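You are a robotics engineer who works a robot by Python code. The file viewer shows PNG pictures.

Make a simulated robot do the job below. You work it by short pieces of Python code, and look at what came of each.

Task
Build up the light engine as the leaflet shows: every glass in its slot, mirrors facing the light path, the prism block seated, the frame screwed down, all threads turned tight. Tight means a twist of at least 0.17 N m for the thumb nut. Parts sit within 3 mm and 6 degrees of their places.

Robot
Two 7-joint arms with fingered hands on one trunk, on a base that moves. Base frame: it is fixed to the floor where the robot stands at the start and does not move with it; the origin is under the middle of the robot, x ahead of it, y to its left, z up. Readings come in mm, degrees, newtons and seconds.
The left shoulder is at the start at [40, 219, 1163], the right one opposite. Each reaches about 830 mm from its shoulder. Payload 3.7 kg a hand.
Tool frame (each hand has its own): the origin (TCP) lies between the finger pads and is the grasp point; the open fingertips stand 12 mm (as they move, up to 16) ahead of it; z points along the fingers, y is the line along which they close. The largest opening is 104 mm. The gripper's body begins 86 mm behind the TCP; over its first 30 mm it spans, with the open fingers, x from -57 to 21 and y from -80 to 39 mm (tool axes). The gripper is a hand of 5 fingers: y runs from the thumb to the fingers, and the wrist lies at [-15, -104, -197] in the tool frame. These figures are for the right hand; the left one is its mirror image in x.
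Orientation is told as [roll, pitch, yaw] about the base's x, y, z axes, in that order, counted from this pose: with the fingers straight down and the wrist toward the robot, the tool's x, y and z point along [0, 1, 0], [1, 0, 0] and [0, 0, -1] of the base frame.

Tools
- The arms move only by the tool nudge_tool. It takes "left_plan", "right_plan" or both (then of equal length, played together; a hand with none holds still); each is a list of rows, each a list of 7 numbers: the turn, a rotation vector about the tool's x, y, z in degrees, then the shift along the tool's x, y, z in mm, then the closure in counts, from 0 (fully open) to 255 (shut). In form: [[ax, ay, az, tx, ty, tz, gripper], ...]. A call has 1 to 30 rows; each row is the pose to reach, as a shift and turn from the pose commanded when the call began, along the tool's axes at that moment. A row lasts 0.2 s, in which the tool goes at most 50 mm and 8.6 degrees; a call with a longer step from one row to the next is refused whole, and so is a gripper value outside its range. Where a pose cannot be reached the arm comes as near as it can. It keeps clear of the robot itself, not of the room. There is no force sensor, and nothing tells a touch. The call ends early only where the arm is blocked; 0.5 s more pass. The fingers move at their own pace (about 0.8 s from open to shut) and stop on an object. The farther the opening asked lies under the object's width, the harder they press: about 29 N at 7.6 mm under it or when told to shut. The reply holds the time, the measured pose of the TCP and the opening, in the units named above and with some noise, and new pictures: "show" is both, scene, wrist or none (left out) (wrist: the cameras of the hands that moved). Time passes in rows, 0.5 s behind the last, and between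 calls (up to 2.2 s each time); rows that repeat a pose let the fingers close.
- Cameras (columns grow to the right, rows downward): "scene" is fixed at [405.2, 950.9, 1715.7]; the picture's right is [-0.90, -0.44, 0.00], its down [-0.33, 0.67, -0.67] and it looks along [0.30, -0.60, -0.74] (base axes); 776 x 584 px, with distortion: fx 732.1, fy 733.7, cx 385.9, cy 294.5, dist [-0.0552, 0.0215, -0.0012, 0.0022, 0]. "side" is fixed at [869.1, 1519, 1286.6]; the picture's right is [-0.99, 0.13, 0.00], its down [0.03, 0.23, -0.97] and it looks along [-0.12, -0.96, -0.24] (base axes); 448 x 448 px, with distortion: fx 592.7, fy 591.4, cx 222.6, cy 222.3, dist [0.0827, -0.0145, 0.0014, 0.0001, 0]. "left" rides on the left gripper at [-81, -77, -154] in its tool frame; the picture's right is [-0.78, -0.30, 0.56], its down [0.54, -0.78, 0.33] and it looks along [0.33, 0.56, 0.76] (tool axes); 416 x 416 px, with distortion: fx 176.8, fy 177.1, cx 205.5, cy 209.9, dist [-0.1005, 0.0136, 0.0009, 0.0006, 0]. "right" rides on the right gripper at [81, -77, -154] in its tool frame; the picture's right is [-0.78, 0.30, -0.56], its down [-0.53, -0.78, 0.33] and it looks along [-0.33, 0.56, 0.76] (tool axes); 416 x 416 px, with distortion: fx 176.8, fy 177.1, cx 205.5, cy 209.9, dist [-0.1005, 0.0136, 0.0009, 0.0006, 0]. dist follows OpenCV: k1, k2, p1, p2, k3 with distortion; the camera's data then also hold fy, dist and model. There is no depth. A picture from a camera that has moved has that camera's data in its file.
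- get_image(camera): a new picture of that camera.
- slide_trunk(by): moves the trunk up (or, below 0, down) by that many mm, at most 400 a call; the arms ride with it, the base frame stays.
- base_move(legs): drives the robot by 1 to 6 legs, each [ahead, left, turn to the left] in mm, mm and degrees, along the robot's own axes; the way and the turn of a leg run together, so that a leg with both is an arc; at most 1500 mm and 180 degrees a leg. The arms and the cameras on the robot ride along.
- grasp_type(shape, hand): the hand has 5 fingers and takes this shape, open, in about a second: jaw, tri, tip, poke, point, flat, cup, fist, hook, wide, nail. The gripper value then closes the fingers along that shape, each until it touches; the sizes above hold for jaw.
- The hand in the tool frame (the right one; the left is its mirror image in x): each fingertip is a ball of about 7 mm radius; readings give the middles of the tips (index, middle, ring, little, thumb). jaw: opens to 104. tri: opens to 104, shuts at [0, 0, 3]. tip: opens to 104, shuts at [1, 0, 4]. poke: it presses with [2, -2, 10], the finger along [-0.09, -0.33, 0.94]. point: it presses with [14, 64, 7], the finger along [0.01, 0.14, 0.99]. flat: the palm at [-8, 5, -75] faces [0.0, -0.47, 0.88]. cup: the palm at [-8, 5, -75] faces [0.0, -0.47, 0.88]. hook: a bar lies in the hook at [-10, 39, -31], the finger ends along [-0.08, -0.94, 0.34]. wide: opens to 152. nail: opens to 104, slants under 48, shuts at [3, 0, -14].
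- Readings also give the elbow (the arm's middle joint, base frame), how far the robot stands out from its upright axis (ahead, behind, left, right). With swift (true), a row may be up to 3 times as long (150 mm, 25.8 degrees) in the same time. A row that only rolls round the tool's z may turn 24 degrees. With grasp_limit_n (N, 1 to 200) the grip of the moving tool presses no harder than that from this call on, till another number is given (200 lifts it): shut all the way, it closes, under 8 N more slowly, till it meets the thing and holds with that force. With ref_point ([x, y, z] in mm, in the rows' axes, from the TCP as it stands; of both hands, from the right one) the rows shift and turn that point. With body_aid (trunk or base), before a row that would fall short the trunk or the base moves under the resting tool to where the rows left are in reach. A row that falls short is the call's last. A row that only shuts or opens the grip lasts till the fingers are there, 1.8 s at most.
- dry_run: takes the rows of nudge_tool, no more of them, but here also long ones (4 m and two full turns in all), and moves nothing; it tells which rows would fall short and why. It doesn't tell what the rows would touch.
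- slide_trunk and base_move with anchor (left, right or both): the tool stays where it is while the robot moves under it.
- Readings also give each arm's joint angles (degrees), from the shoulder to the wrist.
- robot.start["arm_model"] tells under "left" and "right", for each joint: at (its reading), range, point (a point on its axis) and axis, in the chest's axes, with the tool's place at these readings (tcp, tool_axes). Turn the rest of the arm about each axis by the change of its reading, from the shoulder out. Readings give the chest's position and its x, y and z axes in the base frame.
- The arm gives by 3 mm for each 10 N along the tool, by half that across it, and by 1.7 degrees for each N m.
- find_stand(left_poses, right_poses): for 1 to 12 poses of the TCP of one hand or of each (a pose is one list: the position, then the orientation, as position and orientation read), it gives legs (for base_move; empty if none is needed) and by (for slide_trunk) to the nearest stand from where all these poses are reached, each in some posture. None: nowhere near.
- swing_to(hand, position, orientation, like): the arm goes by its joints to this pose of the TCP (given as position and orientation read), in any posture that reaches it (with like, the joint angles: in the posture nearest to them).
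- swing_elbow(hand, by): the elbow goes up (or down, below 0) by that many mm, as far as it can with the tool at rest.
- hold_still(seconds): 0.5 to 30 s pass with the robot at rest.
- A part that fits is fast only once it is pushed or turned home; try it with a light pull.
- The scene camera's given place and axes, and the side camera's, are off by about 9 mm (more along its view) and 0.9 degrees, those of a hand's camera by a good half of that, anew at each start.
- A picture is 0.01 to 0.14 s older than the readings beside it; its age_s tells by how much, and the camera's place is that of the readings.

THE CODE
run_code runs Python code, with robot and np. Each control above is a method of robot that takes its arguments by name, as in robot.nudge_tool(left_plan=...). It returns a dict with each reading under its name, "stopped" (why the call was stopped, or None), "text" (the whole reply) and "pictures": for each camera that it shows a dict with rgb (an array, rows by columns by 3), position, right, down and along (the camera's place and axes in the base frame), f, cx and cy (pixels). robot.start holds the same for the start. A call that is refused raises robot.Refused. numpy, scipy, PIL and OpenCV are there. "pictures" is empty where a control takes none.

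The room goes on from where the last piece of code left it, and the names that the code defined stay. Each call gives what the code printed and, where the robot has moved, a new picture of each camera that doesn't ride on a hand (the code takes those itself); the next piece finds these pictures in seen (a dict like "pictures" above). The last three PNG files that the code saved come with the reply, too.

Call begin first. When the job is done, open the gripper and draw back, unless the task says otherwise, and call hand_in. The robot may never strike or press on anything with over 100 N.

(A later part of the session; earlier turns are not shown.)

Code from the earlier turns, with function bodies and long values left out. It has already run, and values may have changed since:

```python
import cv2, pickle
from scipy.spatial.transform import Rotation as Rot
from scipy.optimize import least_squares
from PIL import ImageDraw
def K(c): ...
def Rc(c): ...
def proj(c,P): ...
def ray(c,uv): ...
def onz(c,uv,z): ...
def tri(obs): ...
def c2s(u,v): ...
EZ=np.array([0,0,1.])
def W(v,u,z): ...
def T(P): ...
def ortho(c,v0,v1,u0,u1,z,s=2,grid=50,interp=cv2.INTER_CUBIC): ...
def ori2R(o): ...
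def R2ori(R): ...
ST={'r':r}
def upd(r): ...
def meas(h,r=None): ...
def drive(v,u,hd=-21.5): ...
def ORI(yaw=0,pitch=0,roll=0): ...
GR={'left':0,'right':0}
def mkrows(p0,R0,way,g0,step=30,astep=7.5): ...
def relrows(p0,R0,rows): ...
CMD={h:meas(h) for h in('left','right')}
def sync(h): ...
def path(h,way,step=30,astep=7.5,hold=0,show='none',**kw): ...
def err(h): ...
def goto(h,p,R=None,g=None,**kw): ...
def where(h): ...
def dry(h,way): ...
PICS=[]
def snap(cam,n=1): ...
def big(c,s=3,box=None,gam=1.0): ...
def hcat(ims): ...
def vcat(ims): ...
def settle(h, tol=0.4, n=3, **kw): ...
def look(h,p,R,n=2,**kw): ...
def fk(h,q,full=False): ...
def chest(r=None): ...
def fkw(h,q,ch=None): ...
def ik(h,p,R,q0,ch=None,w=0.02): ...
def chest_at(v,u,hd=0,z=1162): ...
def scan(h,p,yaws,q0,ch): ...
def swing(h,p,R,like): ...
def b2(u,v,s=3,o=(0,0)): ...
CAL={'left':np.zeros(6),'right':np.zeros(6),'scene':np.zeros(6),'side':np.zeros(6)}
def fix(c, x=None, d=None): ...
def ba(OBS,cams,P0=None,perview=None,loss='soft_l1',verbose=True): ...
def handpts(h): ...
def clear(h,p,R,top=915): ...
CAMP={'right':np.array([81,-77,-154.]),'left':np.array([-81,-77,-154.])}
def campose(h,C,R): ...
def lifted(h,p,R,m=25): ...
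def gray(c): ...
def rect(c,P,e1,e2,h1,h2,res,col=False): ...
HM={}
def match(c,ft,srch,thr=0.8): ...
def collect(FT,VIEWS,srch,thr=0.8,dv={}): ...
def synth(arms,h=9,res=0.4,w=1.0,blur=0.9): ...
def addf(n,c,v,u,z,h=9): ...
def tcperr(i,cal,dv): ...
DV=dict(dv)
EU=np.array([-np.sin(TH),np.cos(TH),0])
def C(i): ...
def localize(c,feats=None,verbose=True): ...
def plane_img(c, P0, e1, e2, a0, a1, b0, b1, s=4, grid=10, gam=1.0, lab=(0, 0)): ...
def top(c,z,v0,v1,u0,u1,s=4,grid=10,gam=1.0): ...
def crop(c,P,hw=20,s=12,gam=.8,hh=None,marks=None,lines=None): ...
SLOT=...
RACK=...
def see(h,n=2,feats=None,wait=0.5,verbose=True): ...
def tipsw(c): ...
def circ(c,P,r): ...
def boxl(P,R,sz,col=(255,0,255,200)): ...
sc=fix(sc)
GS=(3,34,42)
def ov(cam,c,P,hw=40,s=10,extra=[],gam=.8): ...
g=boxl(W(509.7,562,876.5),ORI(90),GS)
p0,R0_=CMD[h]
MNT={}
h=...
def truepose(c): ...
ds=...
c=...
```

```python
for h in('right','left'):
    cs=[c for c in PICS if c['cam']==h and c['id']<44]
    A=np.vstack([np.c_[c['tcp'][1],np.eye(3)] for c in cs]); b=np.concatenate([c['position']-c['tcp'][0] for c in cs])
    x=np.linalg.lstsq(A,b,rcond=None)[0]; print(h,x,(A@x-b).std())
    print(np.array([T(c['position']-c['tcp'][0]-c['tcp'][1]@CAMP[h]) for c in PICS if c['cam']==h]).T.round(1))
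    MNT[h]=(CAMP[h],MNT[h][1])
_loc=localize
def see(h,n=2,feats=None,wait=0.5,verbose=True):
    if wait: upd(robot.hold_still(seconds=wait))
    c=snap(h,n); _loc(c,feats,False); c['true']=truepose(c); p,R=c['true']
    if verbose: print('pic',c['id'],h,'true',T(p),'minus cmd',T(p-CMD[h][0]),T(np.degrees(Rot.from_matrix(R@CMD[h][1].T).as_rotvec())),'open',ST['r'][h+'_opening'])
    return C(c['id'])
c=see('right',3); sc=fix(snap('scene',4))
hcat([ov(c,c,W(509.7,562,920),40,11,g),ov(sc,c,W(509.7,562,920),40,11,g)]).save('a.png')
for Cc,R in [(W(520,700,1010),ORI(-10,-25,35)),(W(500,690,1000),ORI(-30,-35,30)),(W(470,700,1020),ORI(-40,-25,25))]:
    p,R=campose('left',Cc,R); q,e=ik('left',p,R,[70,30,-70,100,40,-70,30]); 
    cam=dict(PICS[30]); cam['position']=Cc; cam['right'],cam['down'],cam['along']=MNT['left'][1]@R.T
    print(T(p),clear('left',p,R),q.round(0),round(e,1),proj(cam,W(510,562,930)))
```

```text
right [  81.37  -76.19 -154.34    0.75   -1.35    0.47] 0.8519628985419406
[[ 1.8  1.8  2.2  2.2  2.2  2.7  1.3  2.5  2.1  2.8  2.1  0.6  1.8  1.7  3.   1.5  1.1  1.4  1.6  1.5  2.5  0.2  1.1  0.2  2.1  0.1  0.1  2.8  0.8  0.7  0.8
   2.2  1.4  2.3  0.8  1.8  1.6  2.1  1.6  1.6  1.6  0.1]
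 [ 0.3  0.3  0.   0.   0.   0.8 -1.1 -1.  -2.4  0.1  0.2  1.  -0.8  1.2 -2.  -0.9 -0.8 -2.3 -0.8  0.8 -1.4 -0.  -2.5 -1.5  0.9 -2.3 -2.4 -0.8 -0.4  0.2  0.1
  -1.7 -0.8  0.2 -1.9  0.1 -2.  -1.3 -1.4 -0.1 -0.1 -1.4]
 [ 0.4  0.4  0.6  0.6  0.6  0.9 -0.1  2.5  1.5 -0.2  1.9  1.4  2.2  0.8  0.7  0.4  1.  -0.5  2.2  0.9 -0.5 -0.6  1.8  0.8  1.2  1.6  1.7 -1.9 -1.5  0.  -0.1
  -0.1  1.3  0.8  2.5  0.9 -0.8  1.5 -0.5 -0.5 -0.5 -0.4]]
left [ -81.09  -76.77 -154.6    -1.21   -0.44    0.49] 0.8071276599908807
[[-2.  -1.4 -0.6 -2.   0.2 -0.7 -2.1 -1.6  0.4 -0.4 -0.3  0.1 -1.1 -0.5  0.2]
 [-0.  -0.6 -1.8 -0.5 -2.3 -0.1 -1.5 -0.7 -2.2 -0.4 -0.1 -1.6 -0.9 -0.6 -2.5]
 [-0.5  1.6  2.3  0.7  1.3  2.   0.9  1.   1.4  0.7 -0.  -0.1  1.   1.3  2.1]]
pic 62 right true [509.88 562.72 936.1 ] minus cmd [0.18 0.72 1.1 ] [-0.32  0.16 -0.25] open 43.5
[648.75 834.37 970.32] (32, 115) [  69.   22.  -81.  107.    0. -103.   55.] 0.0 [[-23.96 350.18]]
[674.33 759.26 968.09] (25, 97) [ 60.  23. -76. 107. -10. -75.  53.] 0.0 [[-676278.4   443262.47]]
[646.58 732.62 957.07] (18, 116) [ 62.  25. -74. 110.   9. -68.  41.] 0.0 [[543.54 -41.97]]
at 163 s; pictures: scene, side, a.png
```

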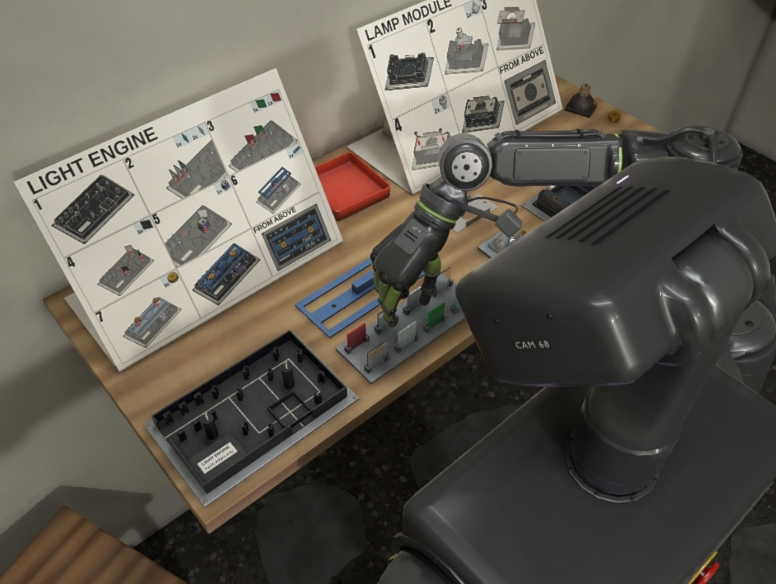

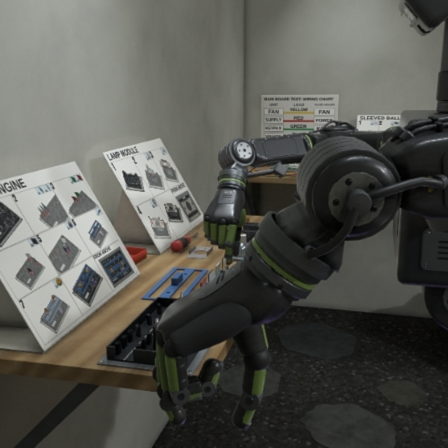

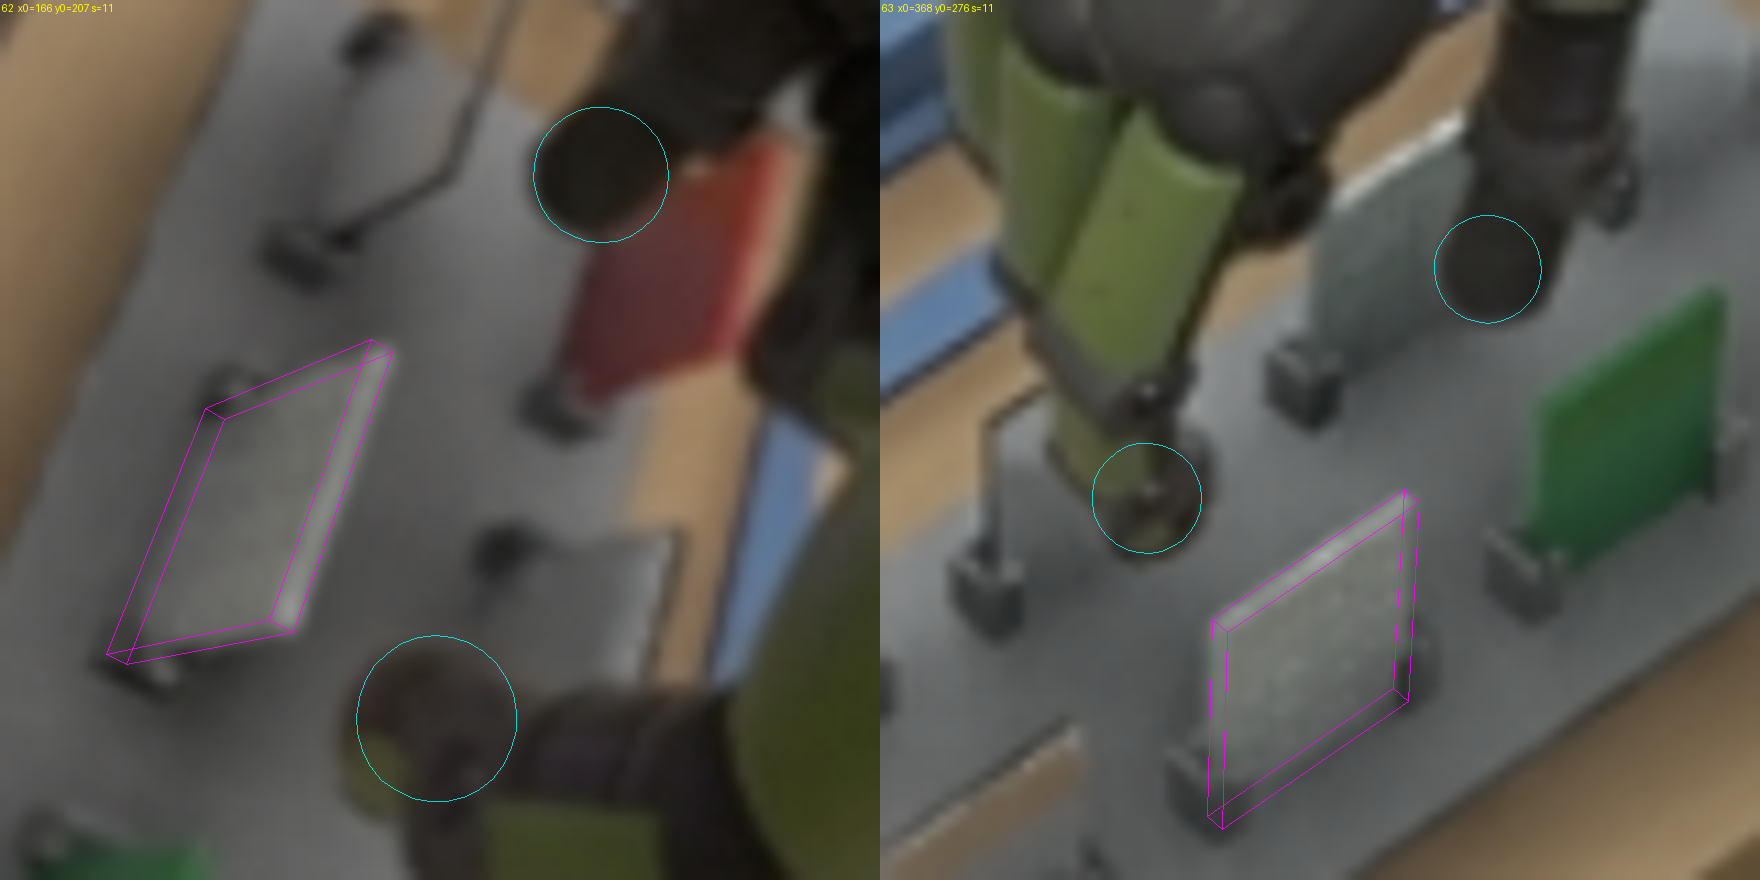

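```python
def armpts(h,q,ch=None):
    P,R,pts=fkw(h,q,ch); c,r=handpts(h); X=P+c@R.T
    wr=(pts[5]+pts[6])/2; el=pts[3]
    fa=np.array([el+(wr-el)*t for t in np.linspace(0,1,7)]); ua=np.array([pts[1]+(el-pts[1])*t for t in np.linspace(0.3,1,5)])
    return np.vstack([X,fa,ua]),np.r_[r,[60]*7,[70]*5]
def gap(a,b): return (np.linalg.norm(a[0][:,None]-b[0][None],axis=2)-a[1][:,None]-b[1][None]).min()
def vcam(h,p,R):
    cam=dict(PICS[30] if h=='left' else PICS[9]); cam['position']=p+R@CAMP[h]; cam['right'],cam['down'],cam['along']=MNT[h][1]@R.T; return cam
def clear2(h,p,R):
    c,r=handpts(h); X=T(p+c@R.T)
    over=(X[:,0]>455-r)&(X[:,1]<945+r)
    dz=np.where(over,X[:,2]-915,np.where(X[:,0]>455-r,X[:,1]-945,455-X[:,0]))-r
    dl=(-0.87*(X[:,0]-822.5)+0.5*(X[:,2]-989))-r
    return min(dz.min(),dl.min())
def findview(h,Cc,targets,others,n=4000,minclear=25,mingap=50,top_=5,q0=None):
    rng=np.random.default_rng(0); out=[]; s=1 if h=='left' else -1
    dm=cv2.distanceTransform(1-HM[h],cv2.DIST_L2,3)
    for k in range(n):
        e=(s*rng.uniform(-120,50),rng.uniform(-45,40),s*rng.uniform(-40,50)); R=ORI(*e); p=Cc-R@CAMP[h]
        cl=clear2(h,p,R)
        if cl<minclear: continue
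        cam=vcam(h,p,R); X=(np.array(targets)-Cc)@Rc(cam).T
        if (X[:,2]<=0).any() or (np.hypot(X[:,0],X[:,1])>1.8*X[:,2]).any(): continue
        uv=proj(cam,targets)
        if uv.min()<20 or uv.max()>396: continue
        if dm[uv[:,1].astype(int),uv[:,0].astype(int)].min()<15: continue
        c,r=handpts(h); g_=min([gap((p+c@R.T,r),o) for o in others]+[999])
        if g_<mingap: continue
        out.append((abs(e[1])+abs(e[2])+0.3*abs(e[0]+s*20),e,p,R,cl,g_,uv.mean(0)))
    out.sort(key=lambda t:t[0]); res=[]
    for o in out[:60]:
        q,er=ik(h,o[2],o[3],q0 or [70,45,-70,100,50,-70,20])
        g2=min([gap(armpts(h,q),x) for x in others]+[999])
        if er<0.1 and g2>mingap-10 and abs(q[5])<108:
            res.append((o[2],o[3],q)); print(np.round(o[1]),T(o[2]).round(0),'clear',round(o[4]),'gap',round(g2),'uv',o[6].round(0),q.round(0))
            if len(res)>=top_: break
    print(len(out),'cands'); return res
def armat(h,p,R):
    q,e=ik(h,p,R,ST['r'][h+'_joint angles']); return armpts(h,q)
oth=[armat('right',W(509.7,562,z),ORI(90)) for z in(894,950)]
for Cc in (W(509.7,700,1010),W(509.7,720,1050)):
    res=findview('left',Cc,[W(510,562,940),W(510,590,860),W(510,535,890)],oth)
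```

```text
0 cands
[-79. -13.  25.] [664. 650. 964.] clear 30 gap 56 uv [345. 106.] [ 72.  17. -72.  86.  62. -46. -18.]
[-80. -10.  27.] [666. 652. 965.] clear 33 gap 55 uv [340.  96.] [ 73.  17. -73.  86.  61. -47. -18.]
[-81. -14.  25.] [663. 643. 967.] clear 33 gap 52 uv [347. 114.] [ 72.  17. -72.  85.  63. -45. -20.]
[-82.  -7.  33.] [672. 656. 975.] clear 44 gap 56 uv [338.  74.] [ 76.  17. -76.  87.  57. -48. -18.]
[-78. -26.  16.] [653. 624. 971.] clear 32 gap 51 uv [363. 166.] [ 65.  17. -66.  84.  71. -39. -24.]
7 cands
at 163 s; pictures: none, as the robot has not moved
```

```python
def rebase(h,c):
    # take the camera-found pose as the commanded one (free air)
    CMD[h]=c['true']
def servo(h,p,R,tol=0.45,n=3,**kw):
    for i in range(n):
        c=see(h,2,verbose=False); e=T(c['true'][0]-p); a=np.degrees(Rot.from_matrix(c['true'][1]@R.T).as_rotvec())
        print(' servo',c['id'],e,T(a))
        rebase(h,c)
        if np.linalg.norm(e)<tol and np.linalg.norm(a)<0.25: break
        if i<n-1: goto(h,p,R,**kw)
    return c
h='right'
goto(h,W(509.7,562,915),ORI(90),g=156,hold=2)
c=servo(h,W(509.7,562,915),ORI(90))
goto(h,W(509.7,562,895),ORI(90),step=5)
c=see(h,3); sc=fix(snap('scene',3)); print(c['tips'][0],c['tips'][4])
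hcat([ov(c,c,W(509.7,562,890),40,11,g),ov(sc,c,W(509.7,562,890),40,11,g)]).save('a.png')
```

```text
servo 64 [0.2  0.11 1.54] [-0.29  0.13 -0.23]
 servo 65 [ 0.1  -0.44 -0.37] [ 0.02 -0.18  0.27]
 servo 66 [0.21 0.43 0.16] [ 0.33  0.26 -0.23]
pic 67 right true [509.63 561.99 894.8 ] minus cmd [-0.07 -0.01 -0.2 ] [-0.06 -0.04  0.33] open 40.2
[0.0, 26.5, 4.3] [0.2, -28.1, 2.2]
at 168 s; pictures: scene, side, a.png
```

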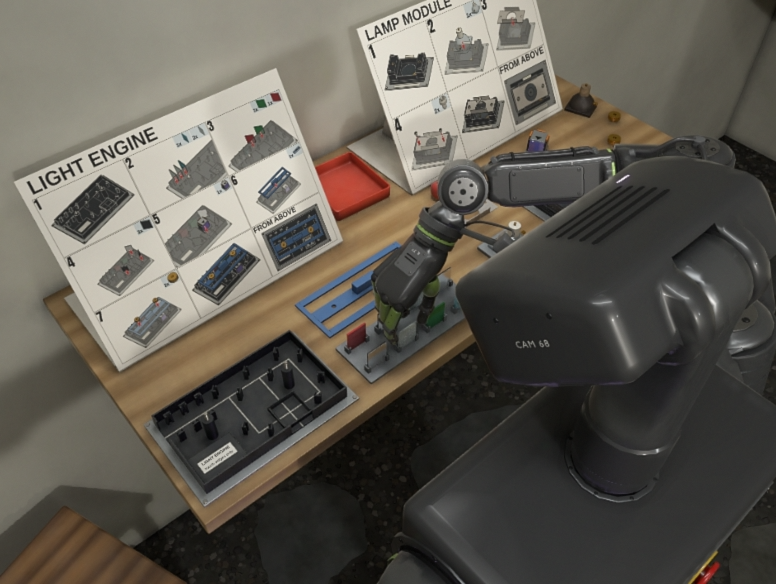

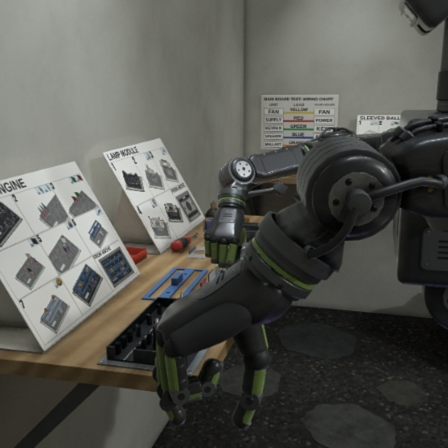

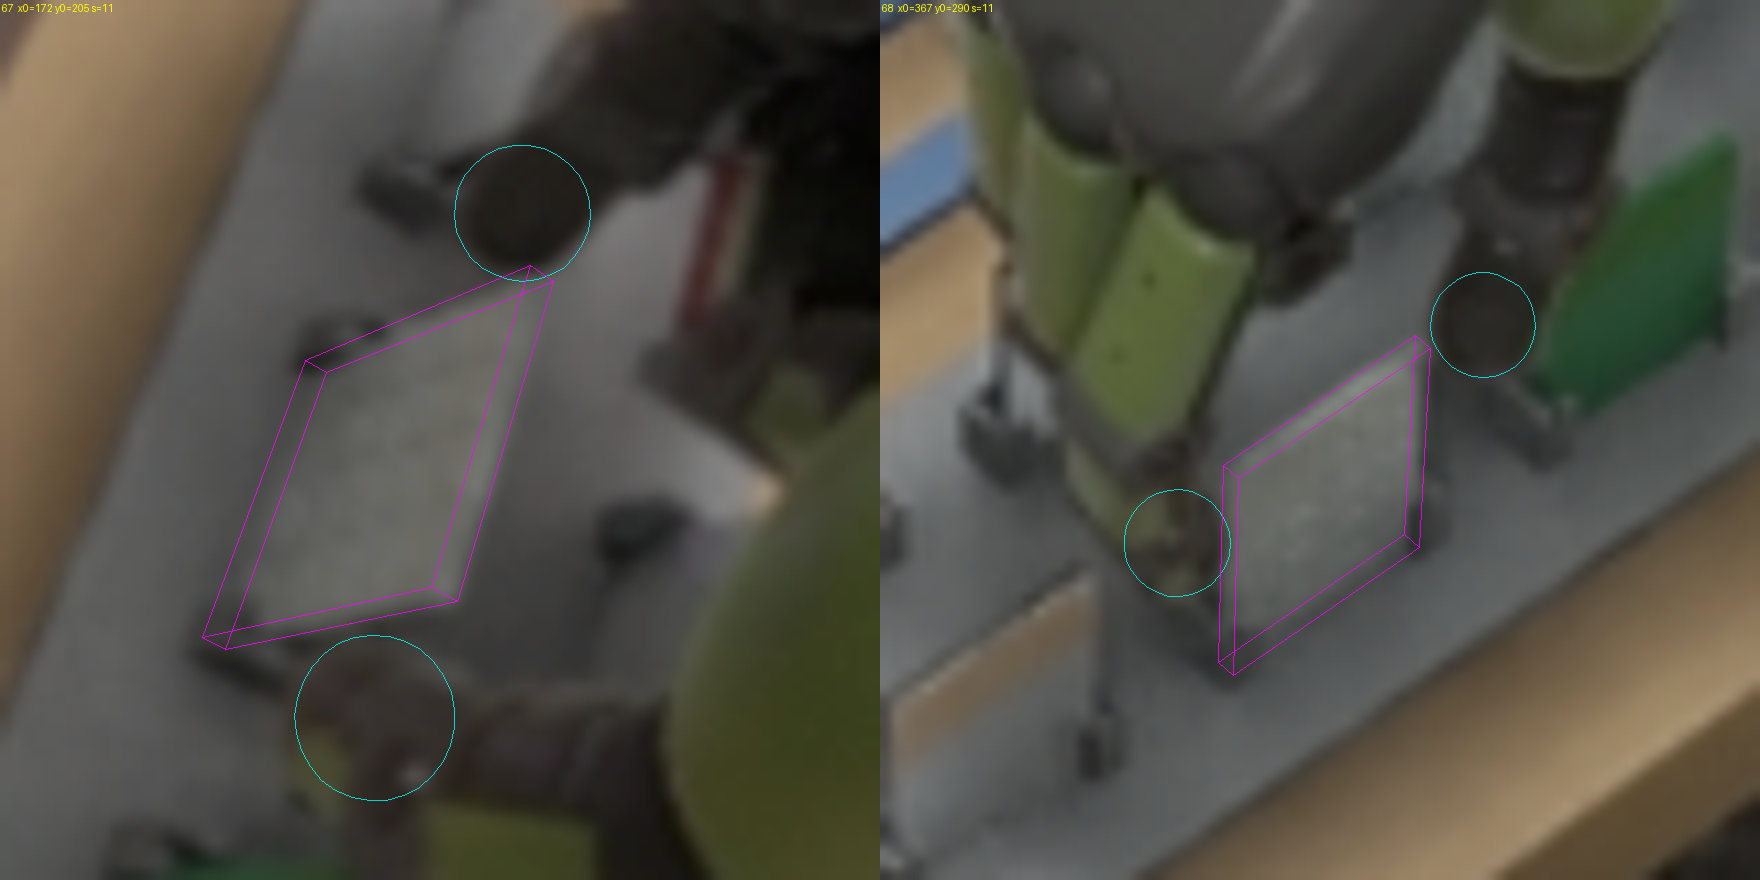

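```python
goto(h,W(509.7,562.7,895),ORI(90))
def grip(h,g,lim=None,hold=1):
    kw={} if lim is None else dict(grasp_limit_n=lim)
    r=upd(robot.nudge_tool(**{h+'_plan':[[0,0,0,0,0,0,g]]*hold},**kw)); GR[h]=g
    print('grip',g,r[h+'_opening'],r[h+'_fingertips'][0],r[h+'_fingertips'][4]); return r
grip(h,255,6,3)
c=see(h,3); sc=fix(snap('scene',3)); print(c['tips'][0],c['tips'][4])
hcat([ov(c,c,W(509.7,562,890),40,11,g),ov(sc,c,W(509.7,562,890),40,11,g)]).save('a.png')
```

```text
grip 255 29.6 [-1.1, 22.3, 4.1] [-0.8, -22.6, 3.4]
pic 69 right true [509.93 562.89 894.12] minus cmd [ 0.23  0.19 -0.88] [-0.1  -0.12  0.3 ] open 29.6
[-1.1, 22.3, 4.1] [-0.8, -22.6, 3.4]
at 171 s; pictures: scene, side, a.png
```

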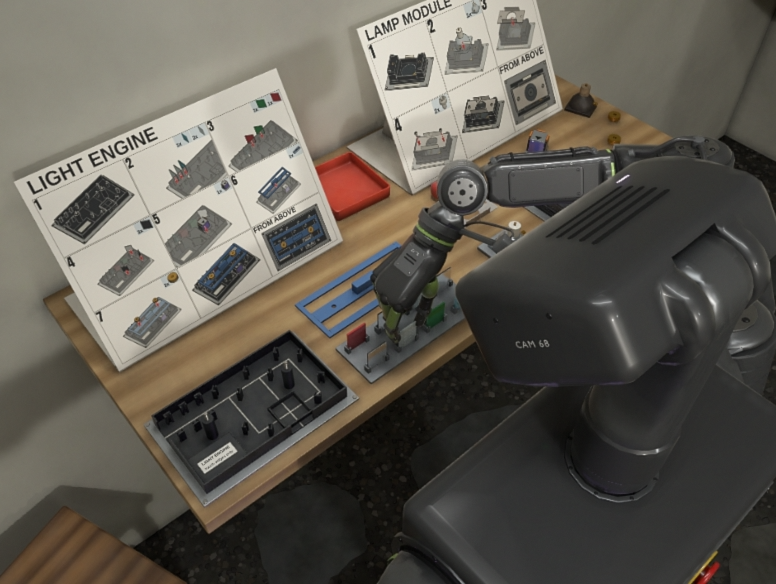

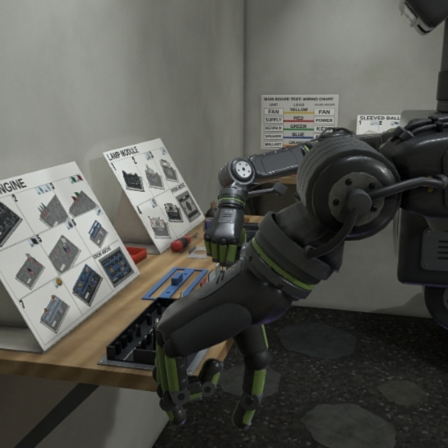

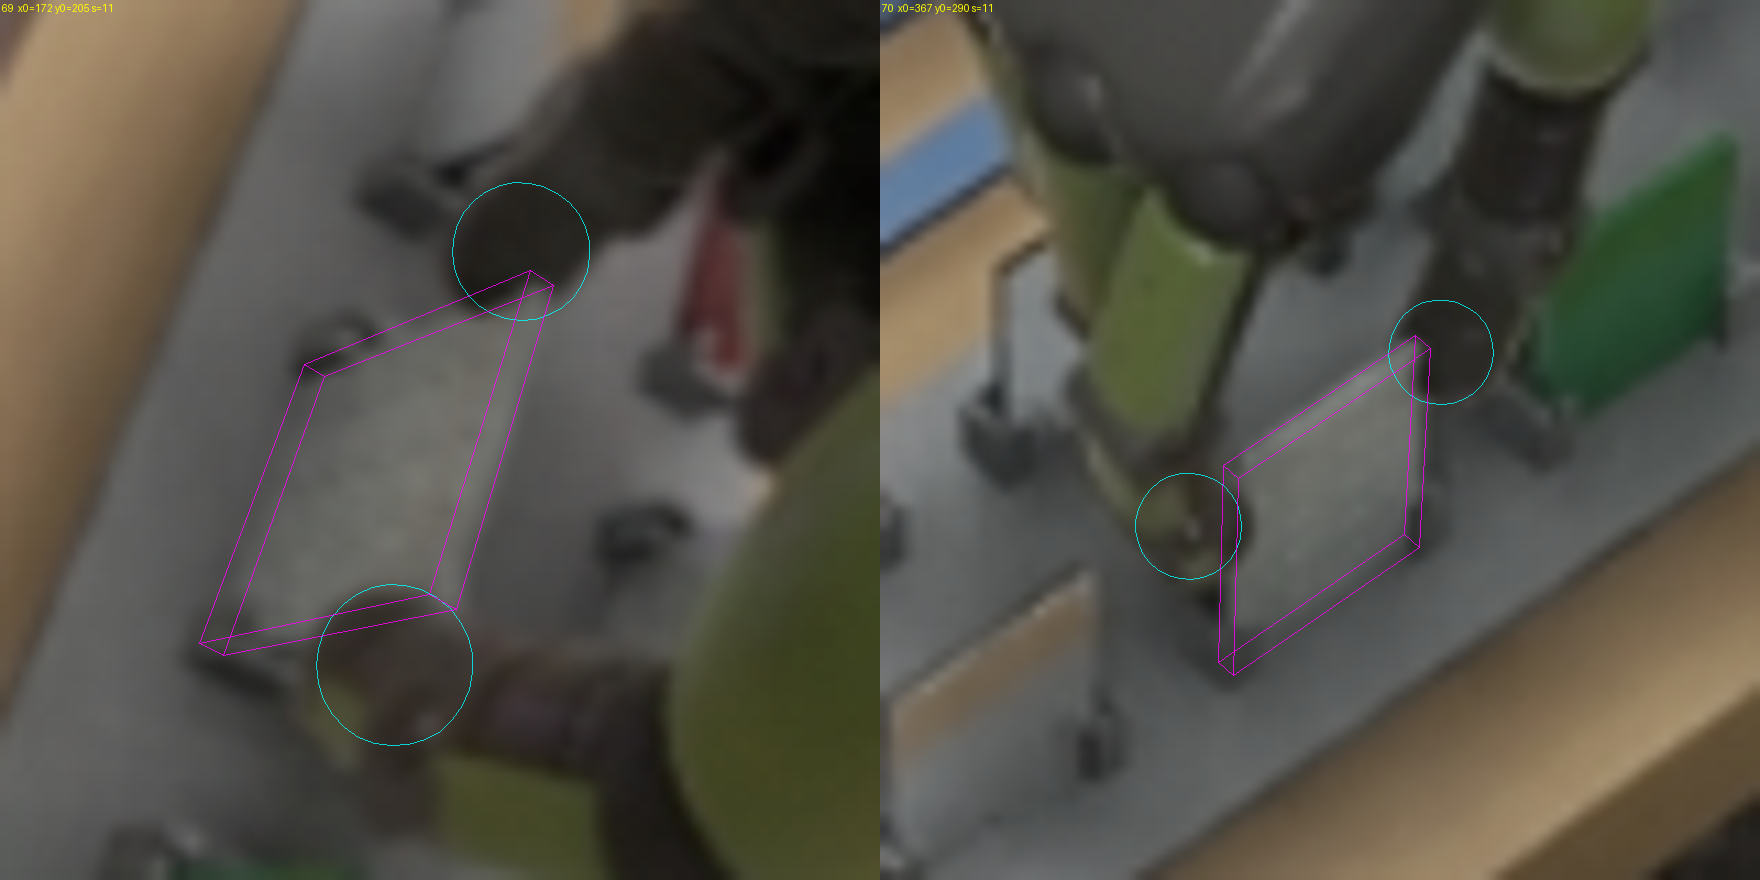

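```python
p,R=c['true']; INH=(R.T@(W(509.7,562,876.5)-p),R.T@ORI(90)); print(INH[0])
pc,Rcm=CMD[h]
goto(h,pc+EZ*18,Rcm,step=3); goto(h,pc+EZ*60,Rcm,step=10)
def held(c): p,R=c['true']; return p+R@INH[0],R@INH[1]
c=see(h,3); sc=fix(snap('scene',3)); print(c['tips'][0],c['tips'][4])
G=held(c); g=boxl(*G,GS,(255,0,255,140))
hcat([ov(c,c,G[0],40,11,g),ov(sc,c,G[0],40,11,g)]).save('a.png')
```

```text
[ 0.27 -0.86 17.62]
pic 71 right true [510.02 563.64 954.02] minus cmd [ 0.32  0.94 -0.98] [-0.1  -0.06  0.31] open 29.6
[-1.1, 22.3, 4.1] [-0.8, -22.6, 3.4]
at 175 s; pictures: scene, side, a.png
```

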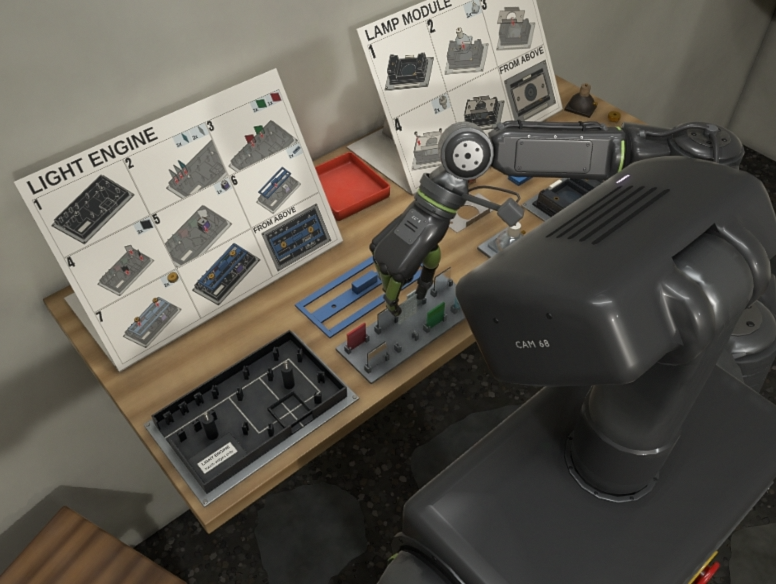

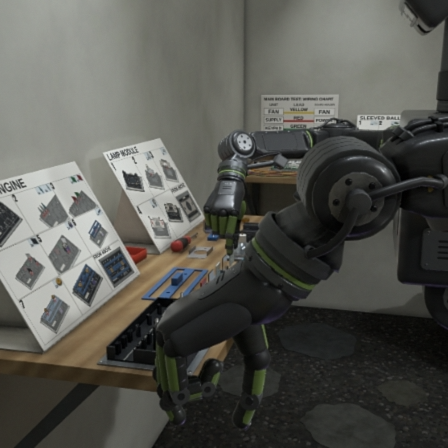

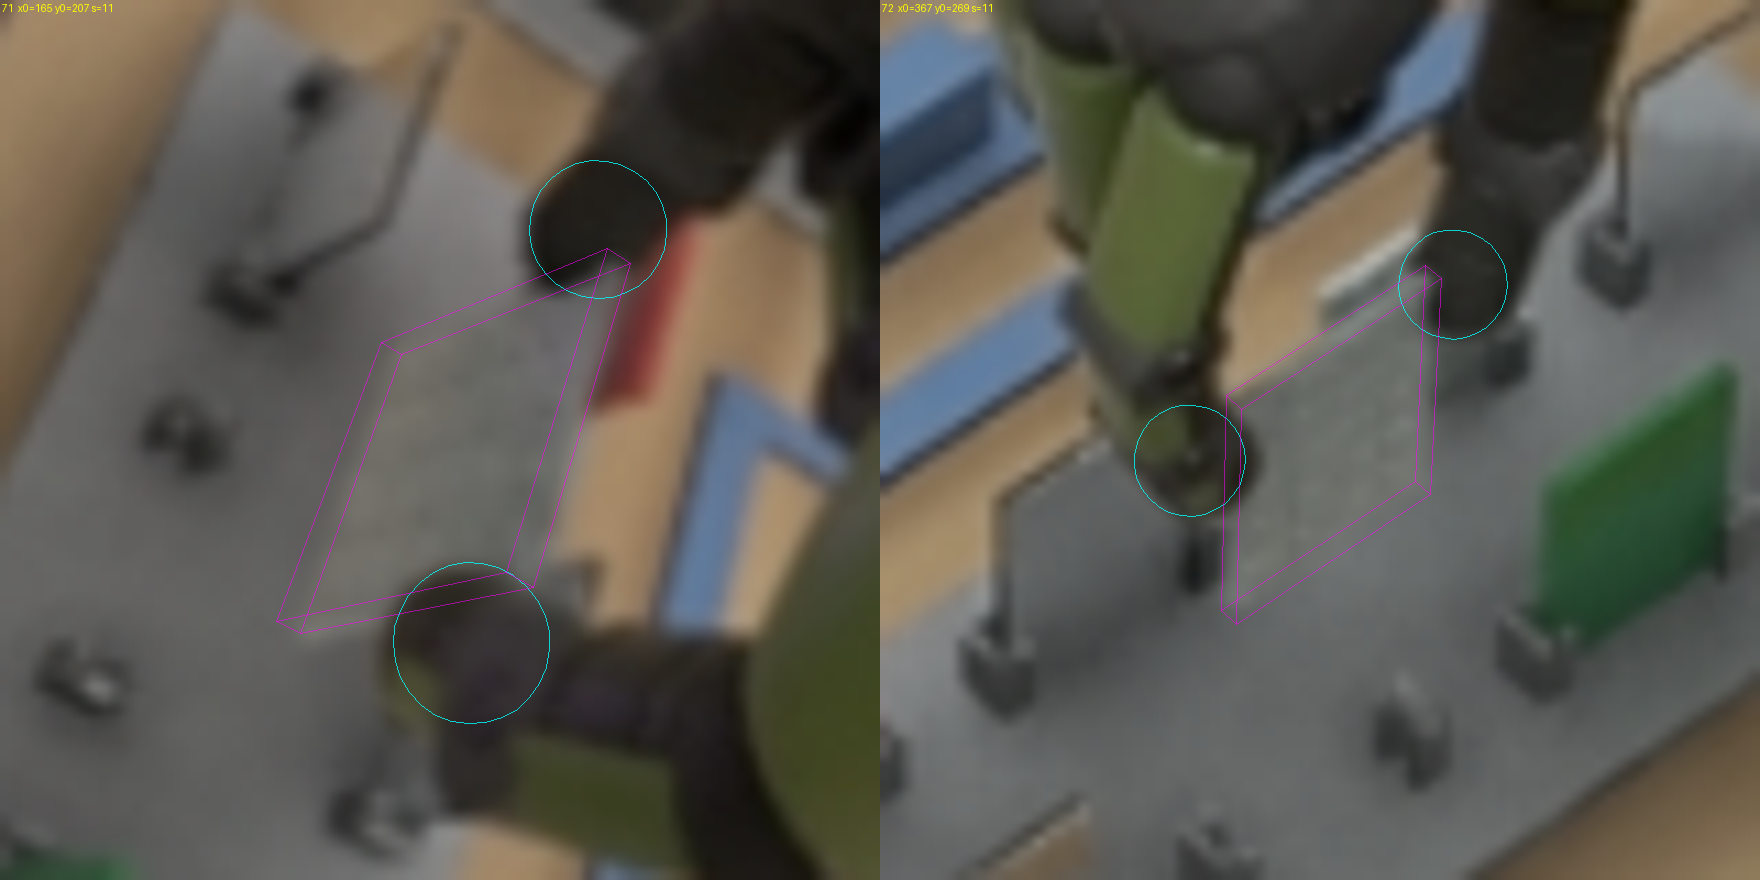

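```python
def tcpfor(P,R):
    Rt=R@INH[1].T; return P-Rt@INH[0],Rt
def slotpose(n,zb):
    v,u,y=SLOT[n]; return W(v,u,zb+GS[2]/2),ORI(y)
path(h,[(W(520,600,975),ORI(75)),(W(590,880,975),ORI(0)),tcpfor(*slotpose('s1',915))],step=25,astep=6)
c=servo(h,*tcpfor(*slotpose('s1',895)),n=1)
goto(h,*tcpfor(*slotpose('s1',895)),step=8)
c=see(h,4); sc=fix(snap('scene',4)); print(c['tips'][0],c['tips'][4]); where(h)
G=held(c); g=boxl(*G,GS,(255,0,255,140))
hcat([ov(c,c,G[0],40,11,g,.6),ov(sc,c,G[0],40,11,g,.6)]).save('a.png'); big(c,2.5,gam=.7).save('b.png')
```

```text
servo 73 [ 0.97  0.9  18.37] [-0.12 -0.09 -0.04]
pic 74 right true [601.58 900.98 934.25] minus cmd [-0.58 -0.02  0.63] [-0.12 -0.09 -0.05] open 29.6
[-1.1, 22.3, 4.1] [-0.8, -22.6, 3.4]
right T [600.99 901.89 933.2 ] ori [-0.4   0.    0.15] open 29.6 err [-1.17  0.88 -0.42] [-0.28 -0.1  -0.15] q [87.9, -11.7, -94.2, 70.6, 52.2, -82.1, 86.4] elb [ 438.  596. 1152.]
at 181 s; pictures: scene, side, a.png, b.png
```

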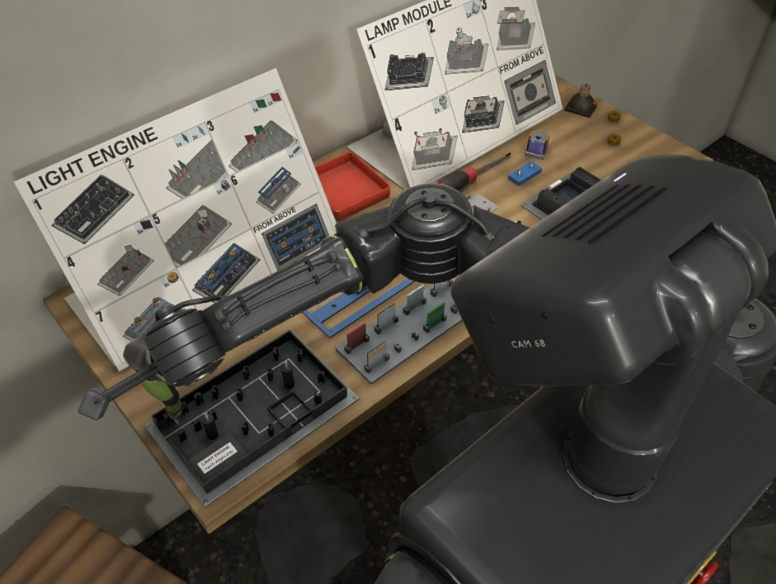

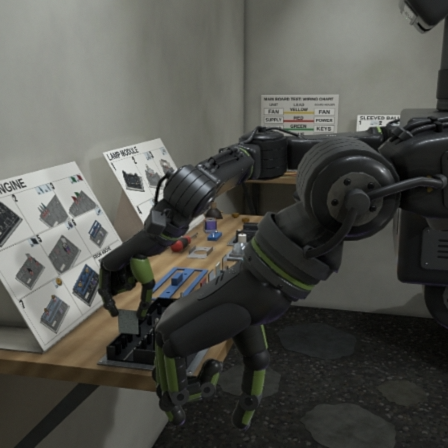

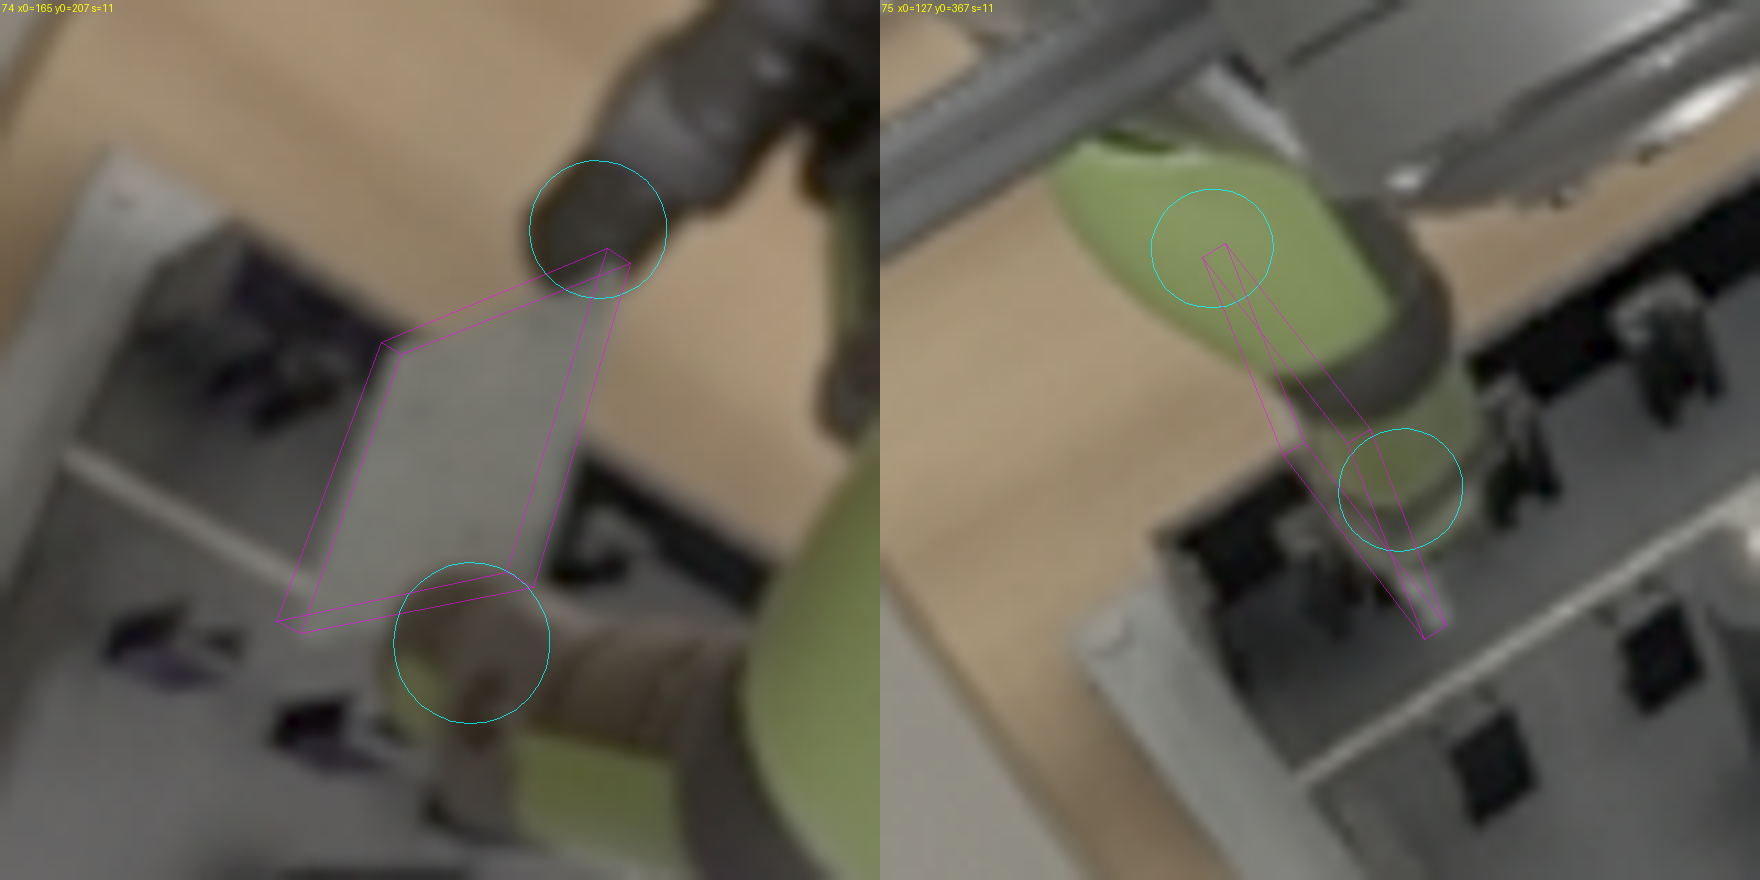

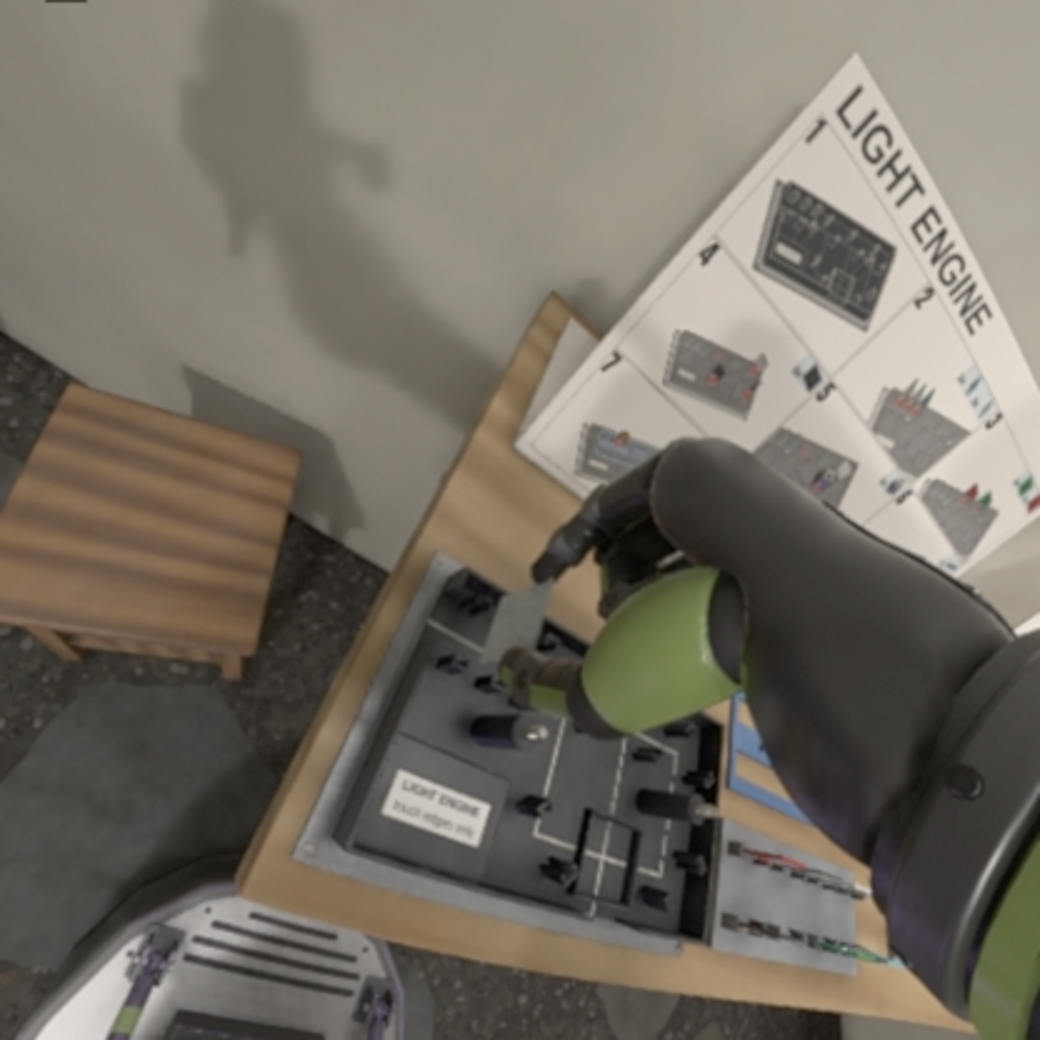

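```python
oth=[armat('right',W(601,u,z),ORI(0)) for z in(897,950) for u in (901,853)]
tg=[W(601,901,935),W(620,901,860),W(582,901,860),W(601,853,880)]
VW={}
for Cc in ((640,1020,960),(600,1040,960),(520,1000,940),(470,950,950),(560,1060,980)):
    print(Cc); VW[Cc]=findview('left',W(*Cc),tg,oth,top_=2,mingap=40)
```

```text
(640, 1020, 960)
0 cands
(600, 1040, 960)
0 cands
(520, 1000, 940)
0 cands
(470, 950, 950)
0 cands
(560, 1060, 980)
[-66.   1.   0.] [ 665. 1026.  825.] clear 26 gap 47 uv [231.  76.] [ 55.  40. -48.  58.  90. -72. -63.]
[-60.  -0.  -4.] [ 660. 1029.  821.] clear 27 gap 47 uv [247.  77.] [ 53.  41. -46.  58.  91. -71. -58.]
54 cands
at 181 s; pictures: none, as the robot has not moved
```

```python
from scipy.ndimage import map_coordinates
def sil_edges(cam,P,R,sz):
    s=np.array(sz)/2; o=R.T@(cam['position']-P); E=[]
    for ax in range(3):
        a,b=[k for k in range(3) if k!=ax]
        for sa in(-1,1):
            for sb in(-1,1):
                va=sa*o[a]>s[a]; vb=sb*o[b]>s[b]
                if va!=vb: E.append((ax,a,sa,b,sb))
    return E
def edge_obs(cam,P,R,sz,occl,srch=2.2,npt=12,ming=2.5):
    s=np.array(sz)/2; out=[]; im=cam['rgb'].astype(float)
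    for ax,a,sa,b,sb in sil_edges(cam,P,R,sz):
        if sz[ax]<6: continue
        for t in np.linspace(-.85,.85,npt):
            x=np.zeros(3); x[ax]=t; x[a]=sa; x[b]=sb; dx=np.zeros(3); dx[ax]=1
            X=P+R@(x*s); p,p2=proj(cam,[X,X+R@dx]); tg=(p2-p)/np.linalg.norm(p2-p); n=np.array([-tg[1],tg[0]])
            if n@(p-proj(cam,P)[0])<0: n=-n
            if occl(cam,X,p): continue
            ts=np.arange(-srch,srch+.01,.1); prof=0
            for k in(-.8,0,.8):
                q=p+k*tg+ts[:,None]*n; prof=prof+np.stack([map_coordinates(im[...,ch],[q[:,1],q[:,0]],order=3,mode='nearest',prefilter=False) for ch in range(3)],1)/3
            gm=np.linalg.norm(np.gradient(prof,.1,axis=0),axis=1)/np.sqrt(3); k=gm.argmax()
            if k in(0,len(ts)-1) or gm[k]<ming: continue
            out.append((x,p+ts[k]*n,n,min(1,gm[k]/10)))
    return out
def occl_for(c):
    h=c['cam']; p,R=c['true']; t=np.array(c['tips'])[[0,4]]
    S=[(t[0],8.5),(t[1],9.5)]+[(t[0]+np.array([0,7,-22])*k,10.5) for k in(.5,1,1.5,2)]+[(t[1]+np.array([0,-7,-22])*k,12) for k in(.5,1,1.5,2)]+[((0,-45,-60),20),((0,-45,-85),24),((-10,0,-95),45)]
    S=[(p+R@np.array(x,float),r) for x,r in S]
    def f(cam,X,uv):
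        d=X-cam['position']; L=np.linalg.norm(d); d=d/L
        for cc,r in S:
            w=cc-cam['position']; t=w@d
            if np.linalg.norm(w-t*d)<r: return True
        return False
    return f
def fitbox(cams,P,R,sz,occl,prior=(1,1,1.5,1.5,3,1.5),fitH=False,it=4,srch=2.2,piv=None):
    x=np.zeros(7); piv=np.array([0,0,-15.]) if piv is None else piv
    def mdl(x):
        Rn=R@Rot.from_rotvec(np.radians(x[3:6])).as_matrix(); s=np.array(sz,float); s[2]+=x[6]
        return P+R@(x[:3]+piv)-Rn@piv+Rn@[0,0,x[6]/2],Rn,s
    for k in range(it):
        ob=[(cam,edge_obs(cam,*mdl(x),occl,srch if k<2 else 1.5)) for cam in cams]
        def f(x):
            Pn,Rn,s=mdl(x); r=[]
            for cam,o in ob:
                if o: r.append(np.array([q[3] for q in o])*np.sum((proj(cam,[Pn+Rn@(q[0]*s/2) for q in o])-[q[1] for q in o])*[q[2] for q in o],1)/0.4)
            return np.r_[np.concatenate(r),x[:6]/prior,x[6]/(3 if fitH else 1e-3)]
        s_=least_squares(f,x,loss='soft_l1'); x=s_.x
    sd=np.sqrt(np.diag(np.linalg.inv(s_.jac.T@s_.jac)))
    print('fit',x,'sd',sd,'n',[len(o) for _,o in ob],'res',np.median(np.abs(s_.fun[:-7])).round(2)*.4)
    return mdl(x),ob
def drawfit(cam,ob,G,sz,hw=36,s=12,gam=.65):
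    im=crop(cam,G[0],hw,s,gam,lines=boxl(G[0],G[1],sz,(255,0,255,110))); d=ImageDraw.Draw(im)
    p=proj(cam,G[0])[0].round().astype(int); H,Wd=cam['rgb'].shape[:2]; x0=int(np.clip(p[0]-hw,0,Wd-2*hw)); y0=int(np.clip(p[1]-hw,0,H-2*hw))
    for q in ob: x,y=(q[1]-[x0,y0]+.5)*s; d.ellipse([x-2,y-2,x+2,y+2],fill=(0,255,0))
    return im
(Pg,Rg,sg),ob=fitbox([c,sc],*held(c),GS,occl_for(c),fitH=True)
print(T(Pg),sg,T(Pg+Rg@[0,0,sg[2]/2]))
hcat([drawfit(cam,o,(Pg,Rg),sg) for cam,o in ob]).save('a.png')
# height of the rack glasses, from the survey pictures
no=lambda *a:False
for n,ids in(('red',(27,3,37,38,15,20,19,39)),('green',(27,3,38,15,20,40,14,16))):
    (P_,R_,s_),ob=fitbox([C(i) for i in ids],W(*RACK[n],876.5),ORI(90),GS,no,fitH=True)
    print(n,T(P_+R_@[0,0,-s_[2]/2]),T(P_+R_@[0,0,s_[2]/2]),s_)
vcat([hcat([drawfit(cam,o,(P_,R_),s_,24,9) for cam,o in ob[k:k+4]]) for k in(0,4)]).save('b.png')
```

```text
fit [-0.35 -0.47  0.37  1.28 -0.85  0.13 -2.79] sd [0.56 0.71 1.06 1.35 1.1  0.7  1.41] n [32, 7] res 0.11200000000000002
[599.94 900.63 917.66] [ 3.   34.   39.21] [599.53 900.3  898.06]
fit [-0.31  0.98  1.71 -0.72  0.11  0.56 -3.61] sd [0.03 0.12 0.24 0.44 0.1  0.1  0.38] n [47, 44, 41, 39, 41, 40, 44, 44] res 0.21200000000000002
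red [555.92 620.4  895.79] [555.86 620.88 857.41] [ 3.   34.   38.39]
fit [-0.11 -0.27  0.34  1.72 -0.09 -0.23 -2.68] sd [0.05 0.11 0.18 0.43 0.14 0.21 0.3 ] n [41, 37, 40, 40, 34, 44, 40, 44] res 0.34
green [509.8  504.31 897.16] [509.87 503.13 857.86] [ 3.   34.   39.32]
at 181 s; pictures: a.png, b.png
```

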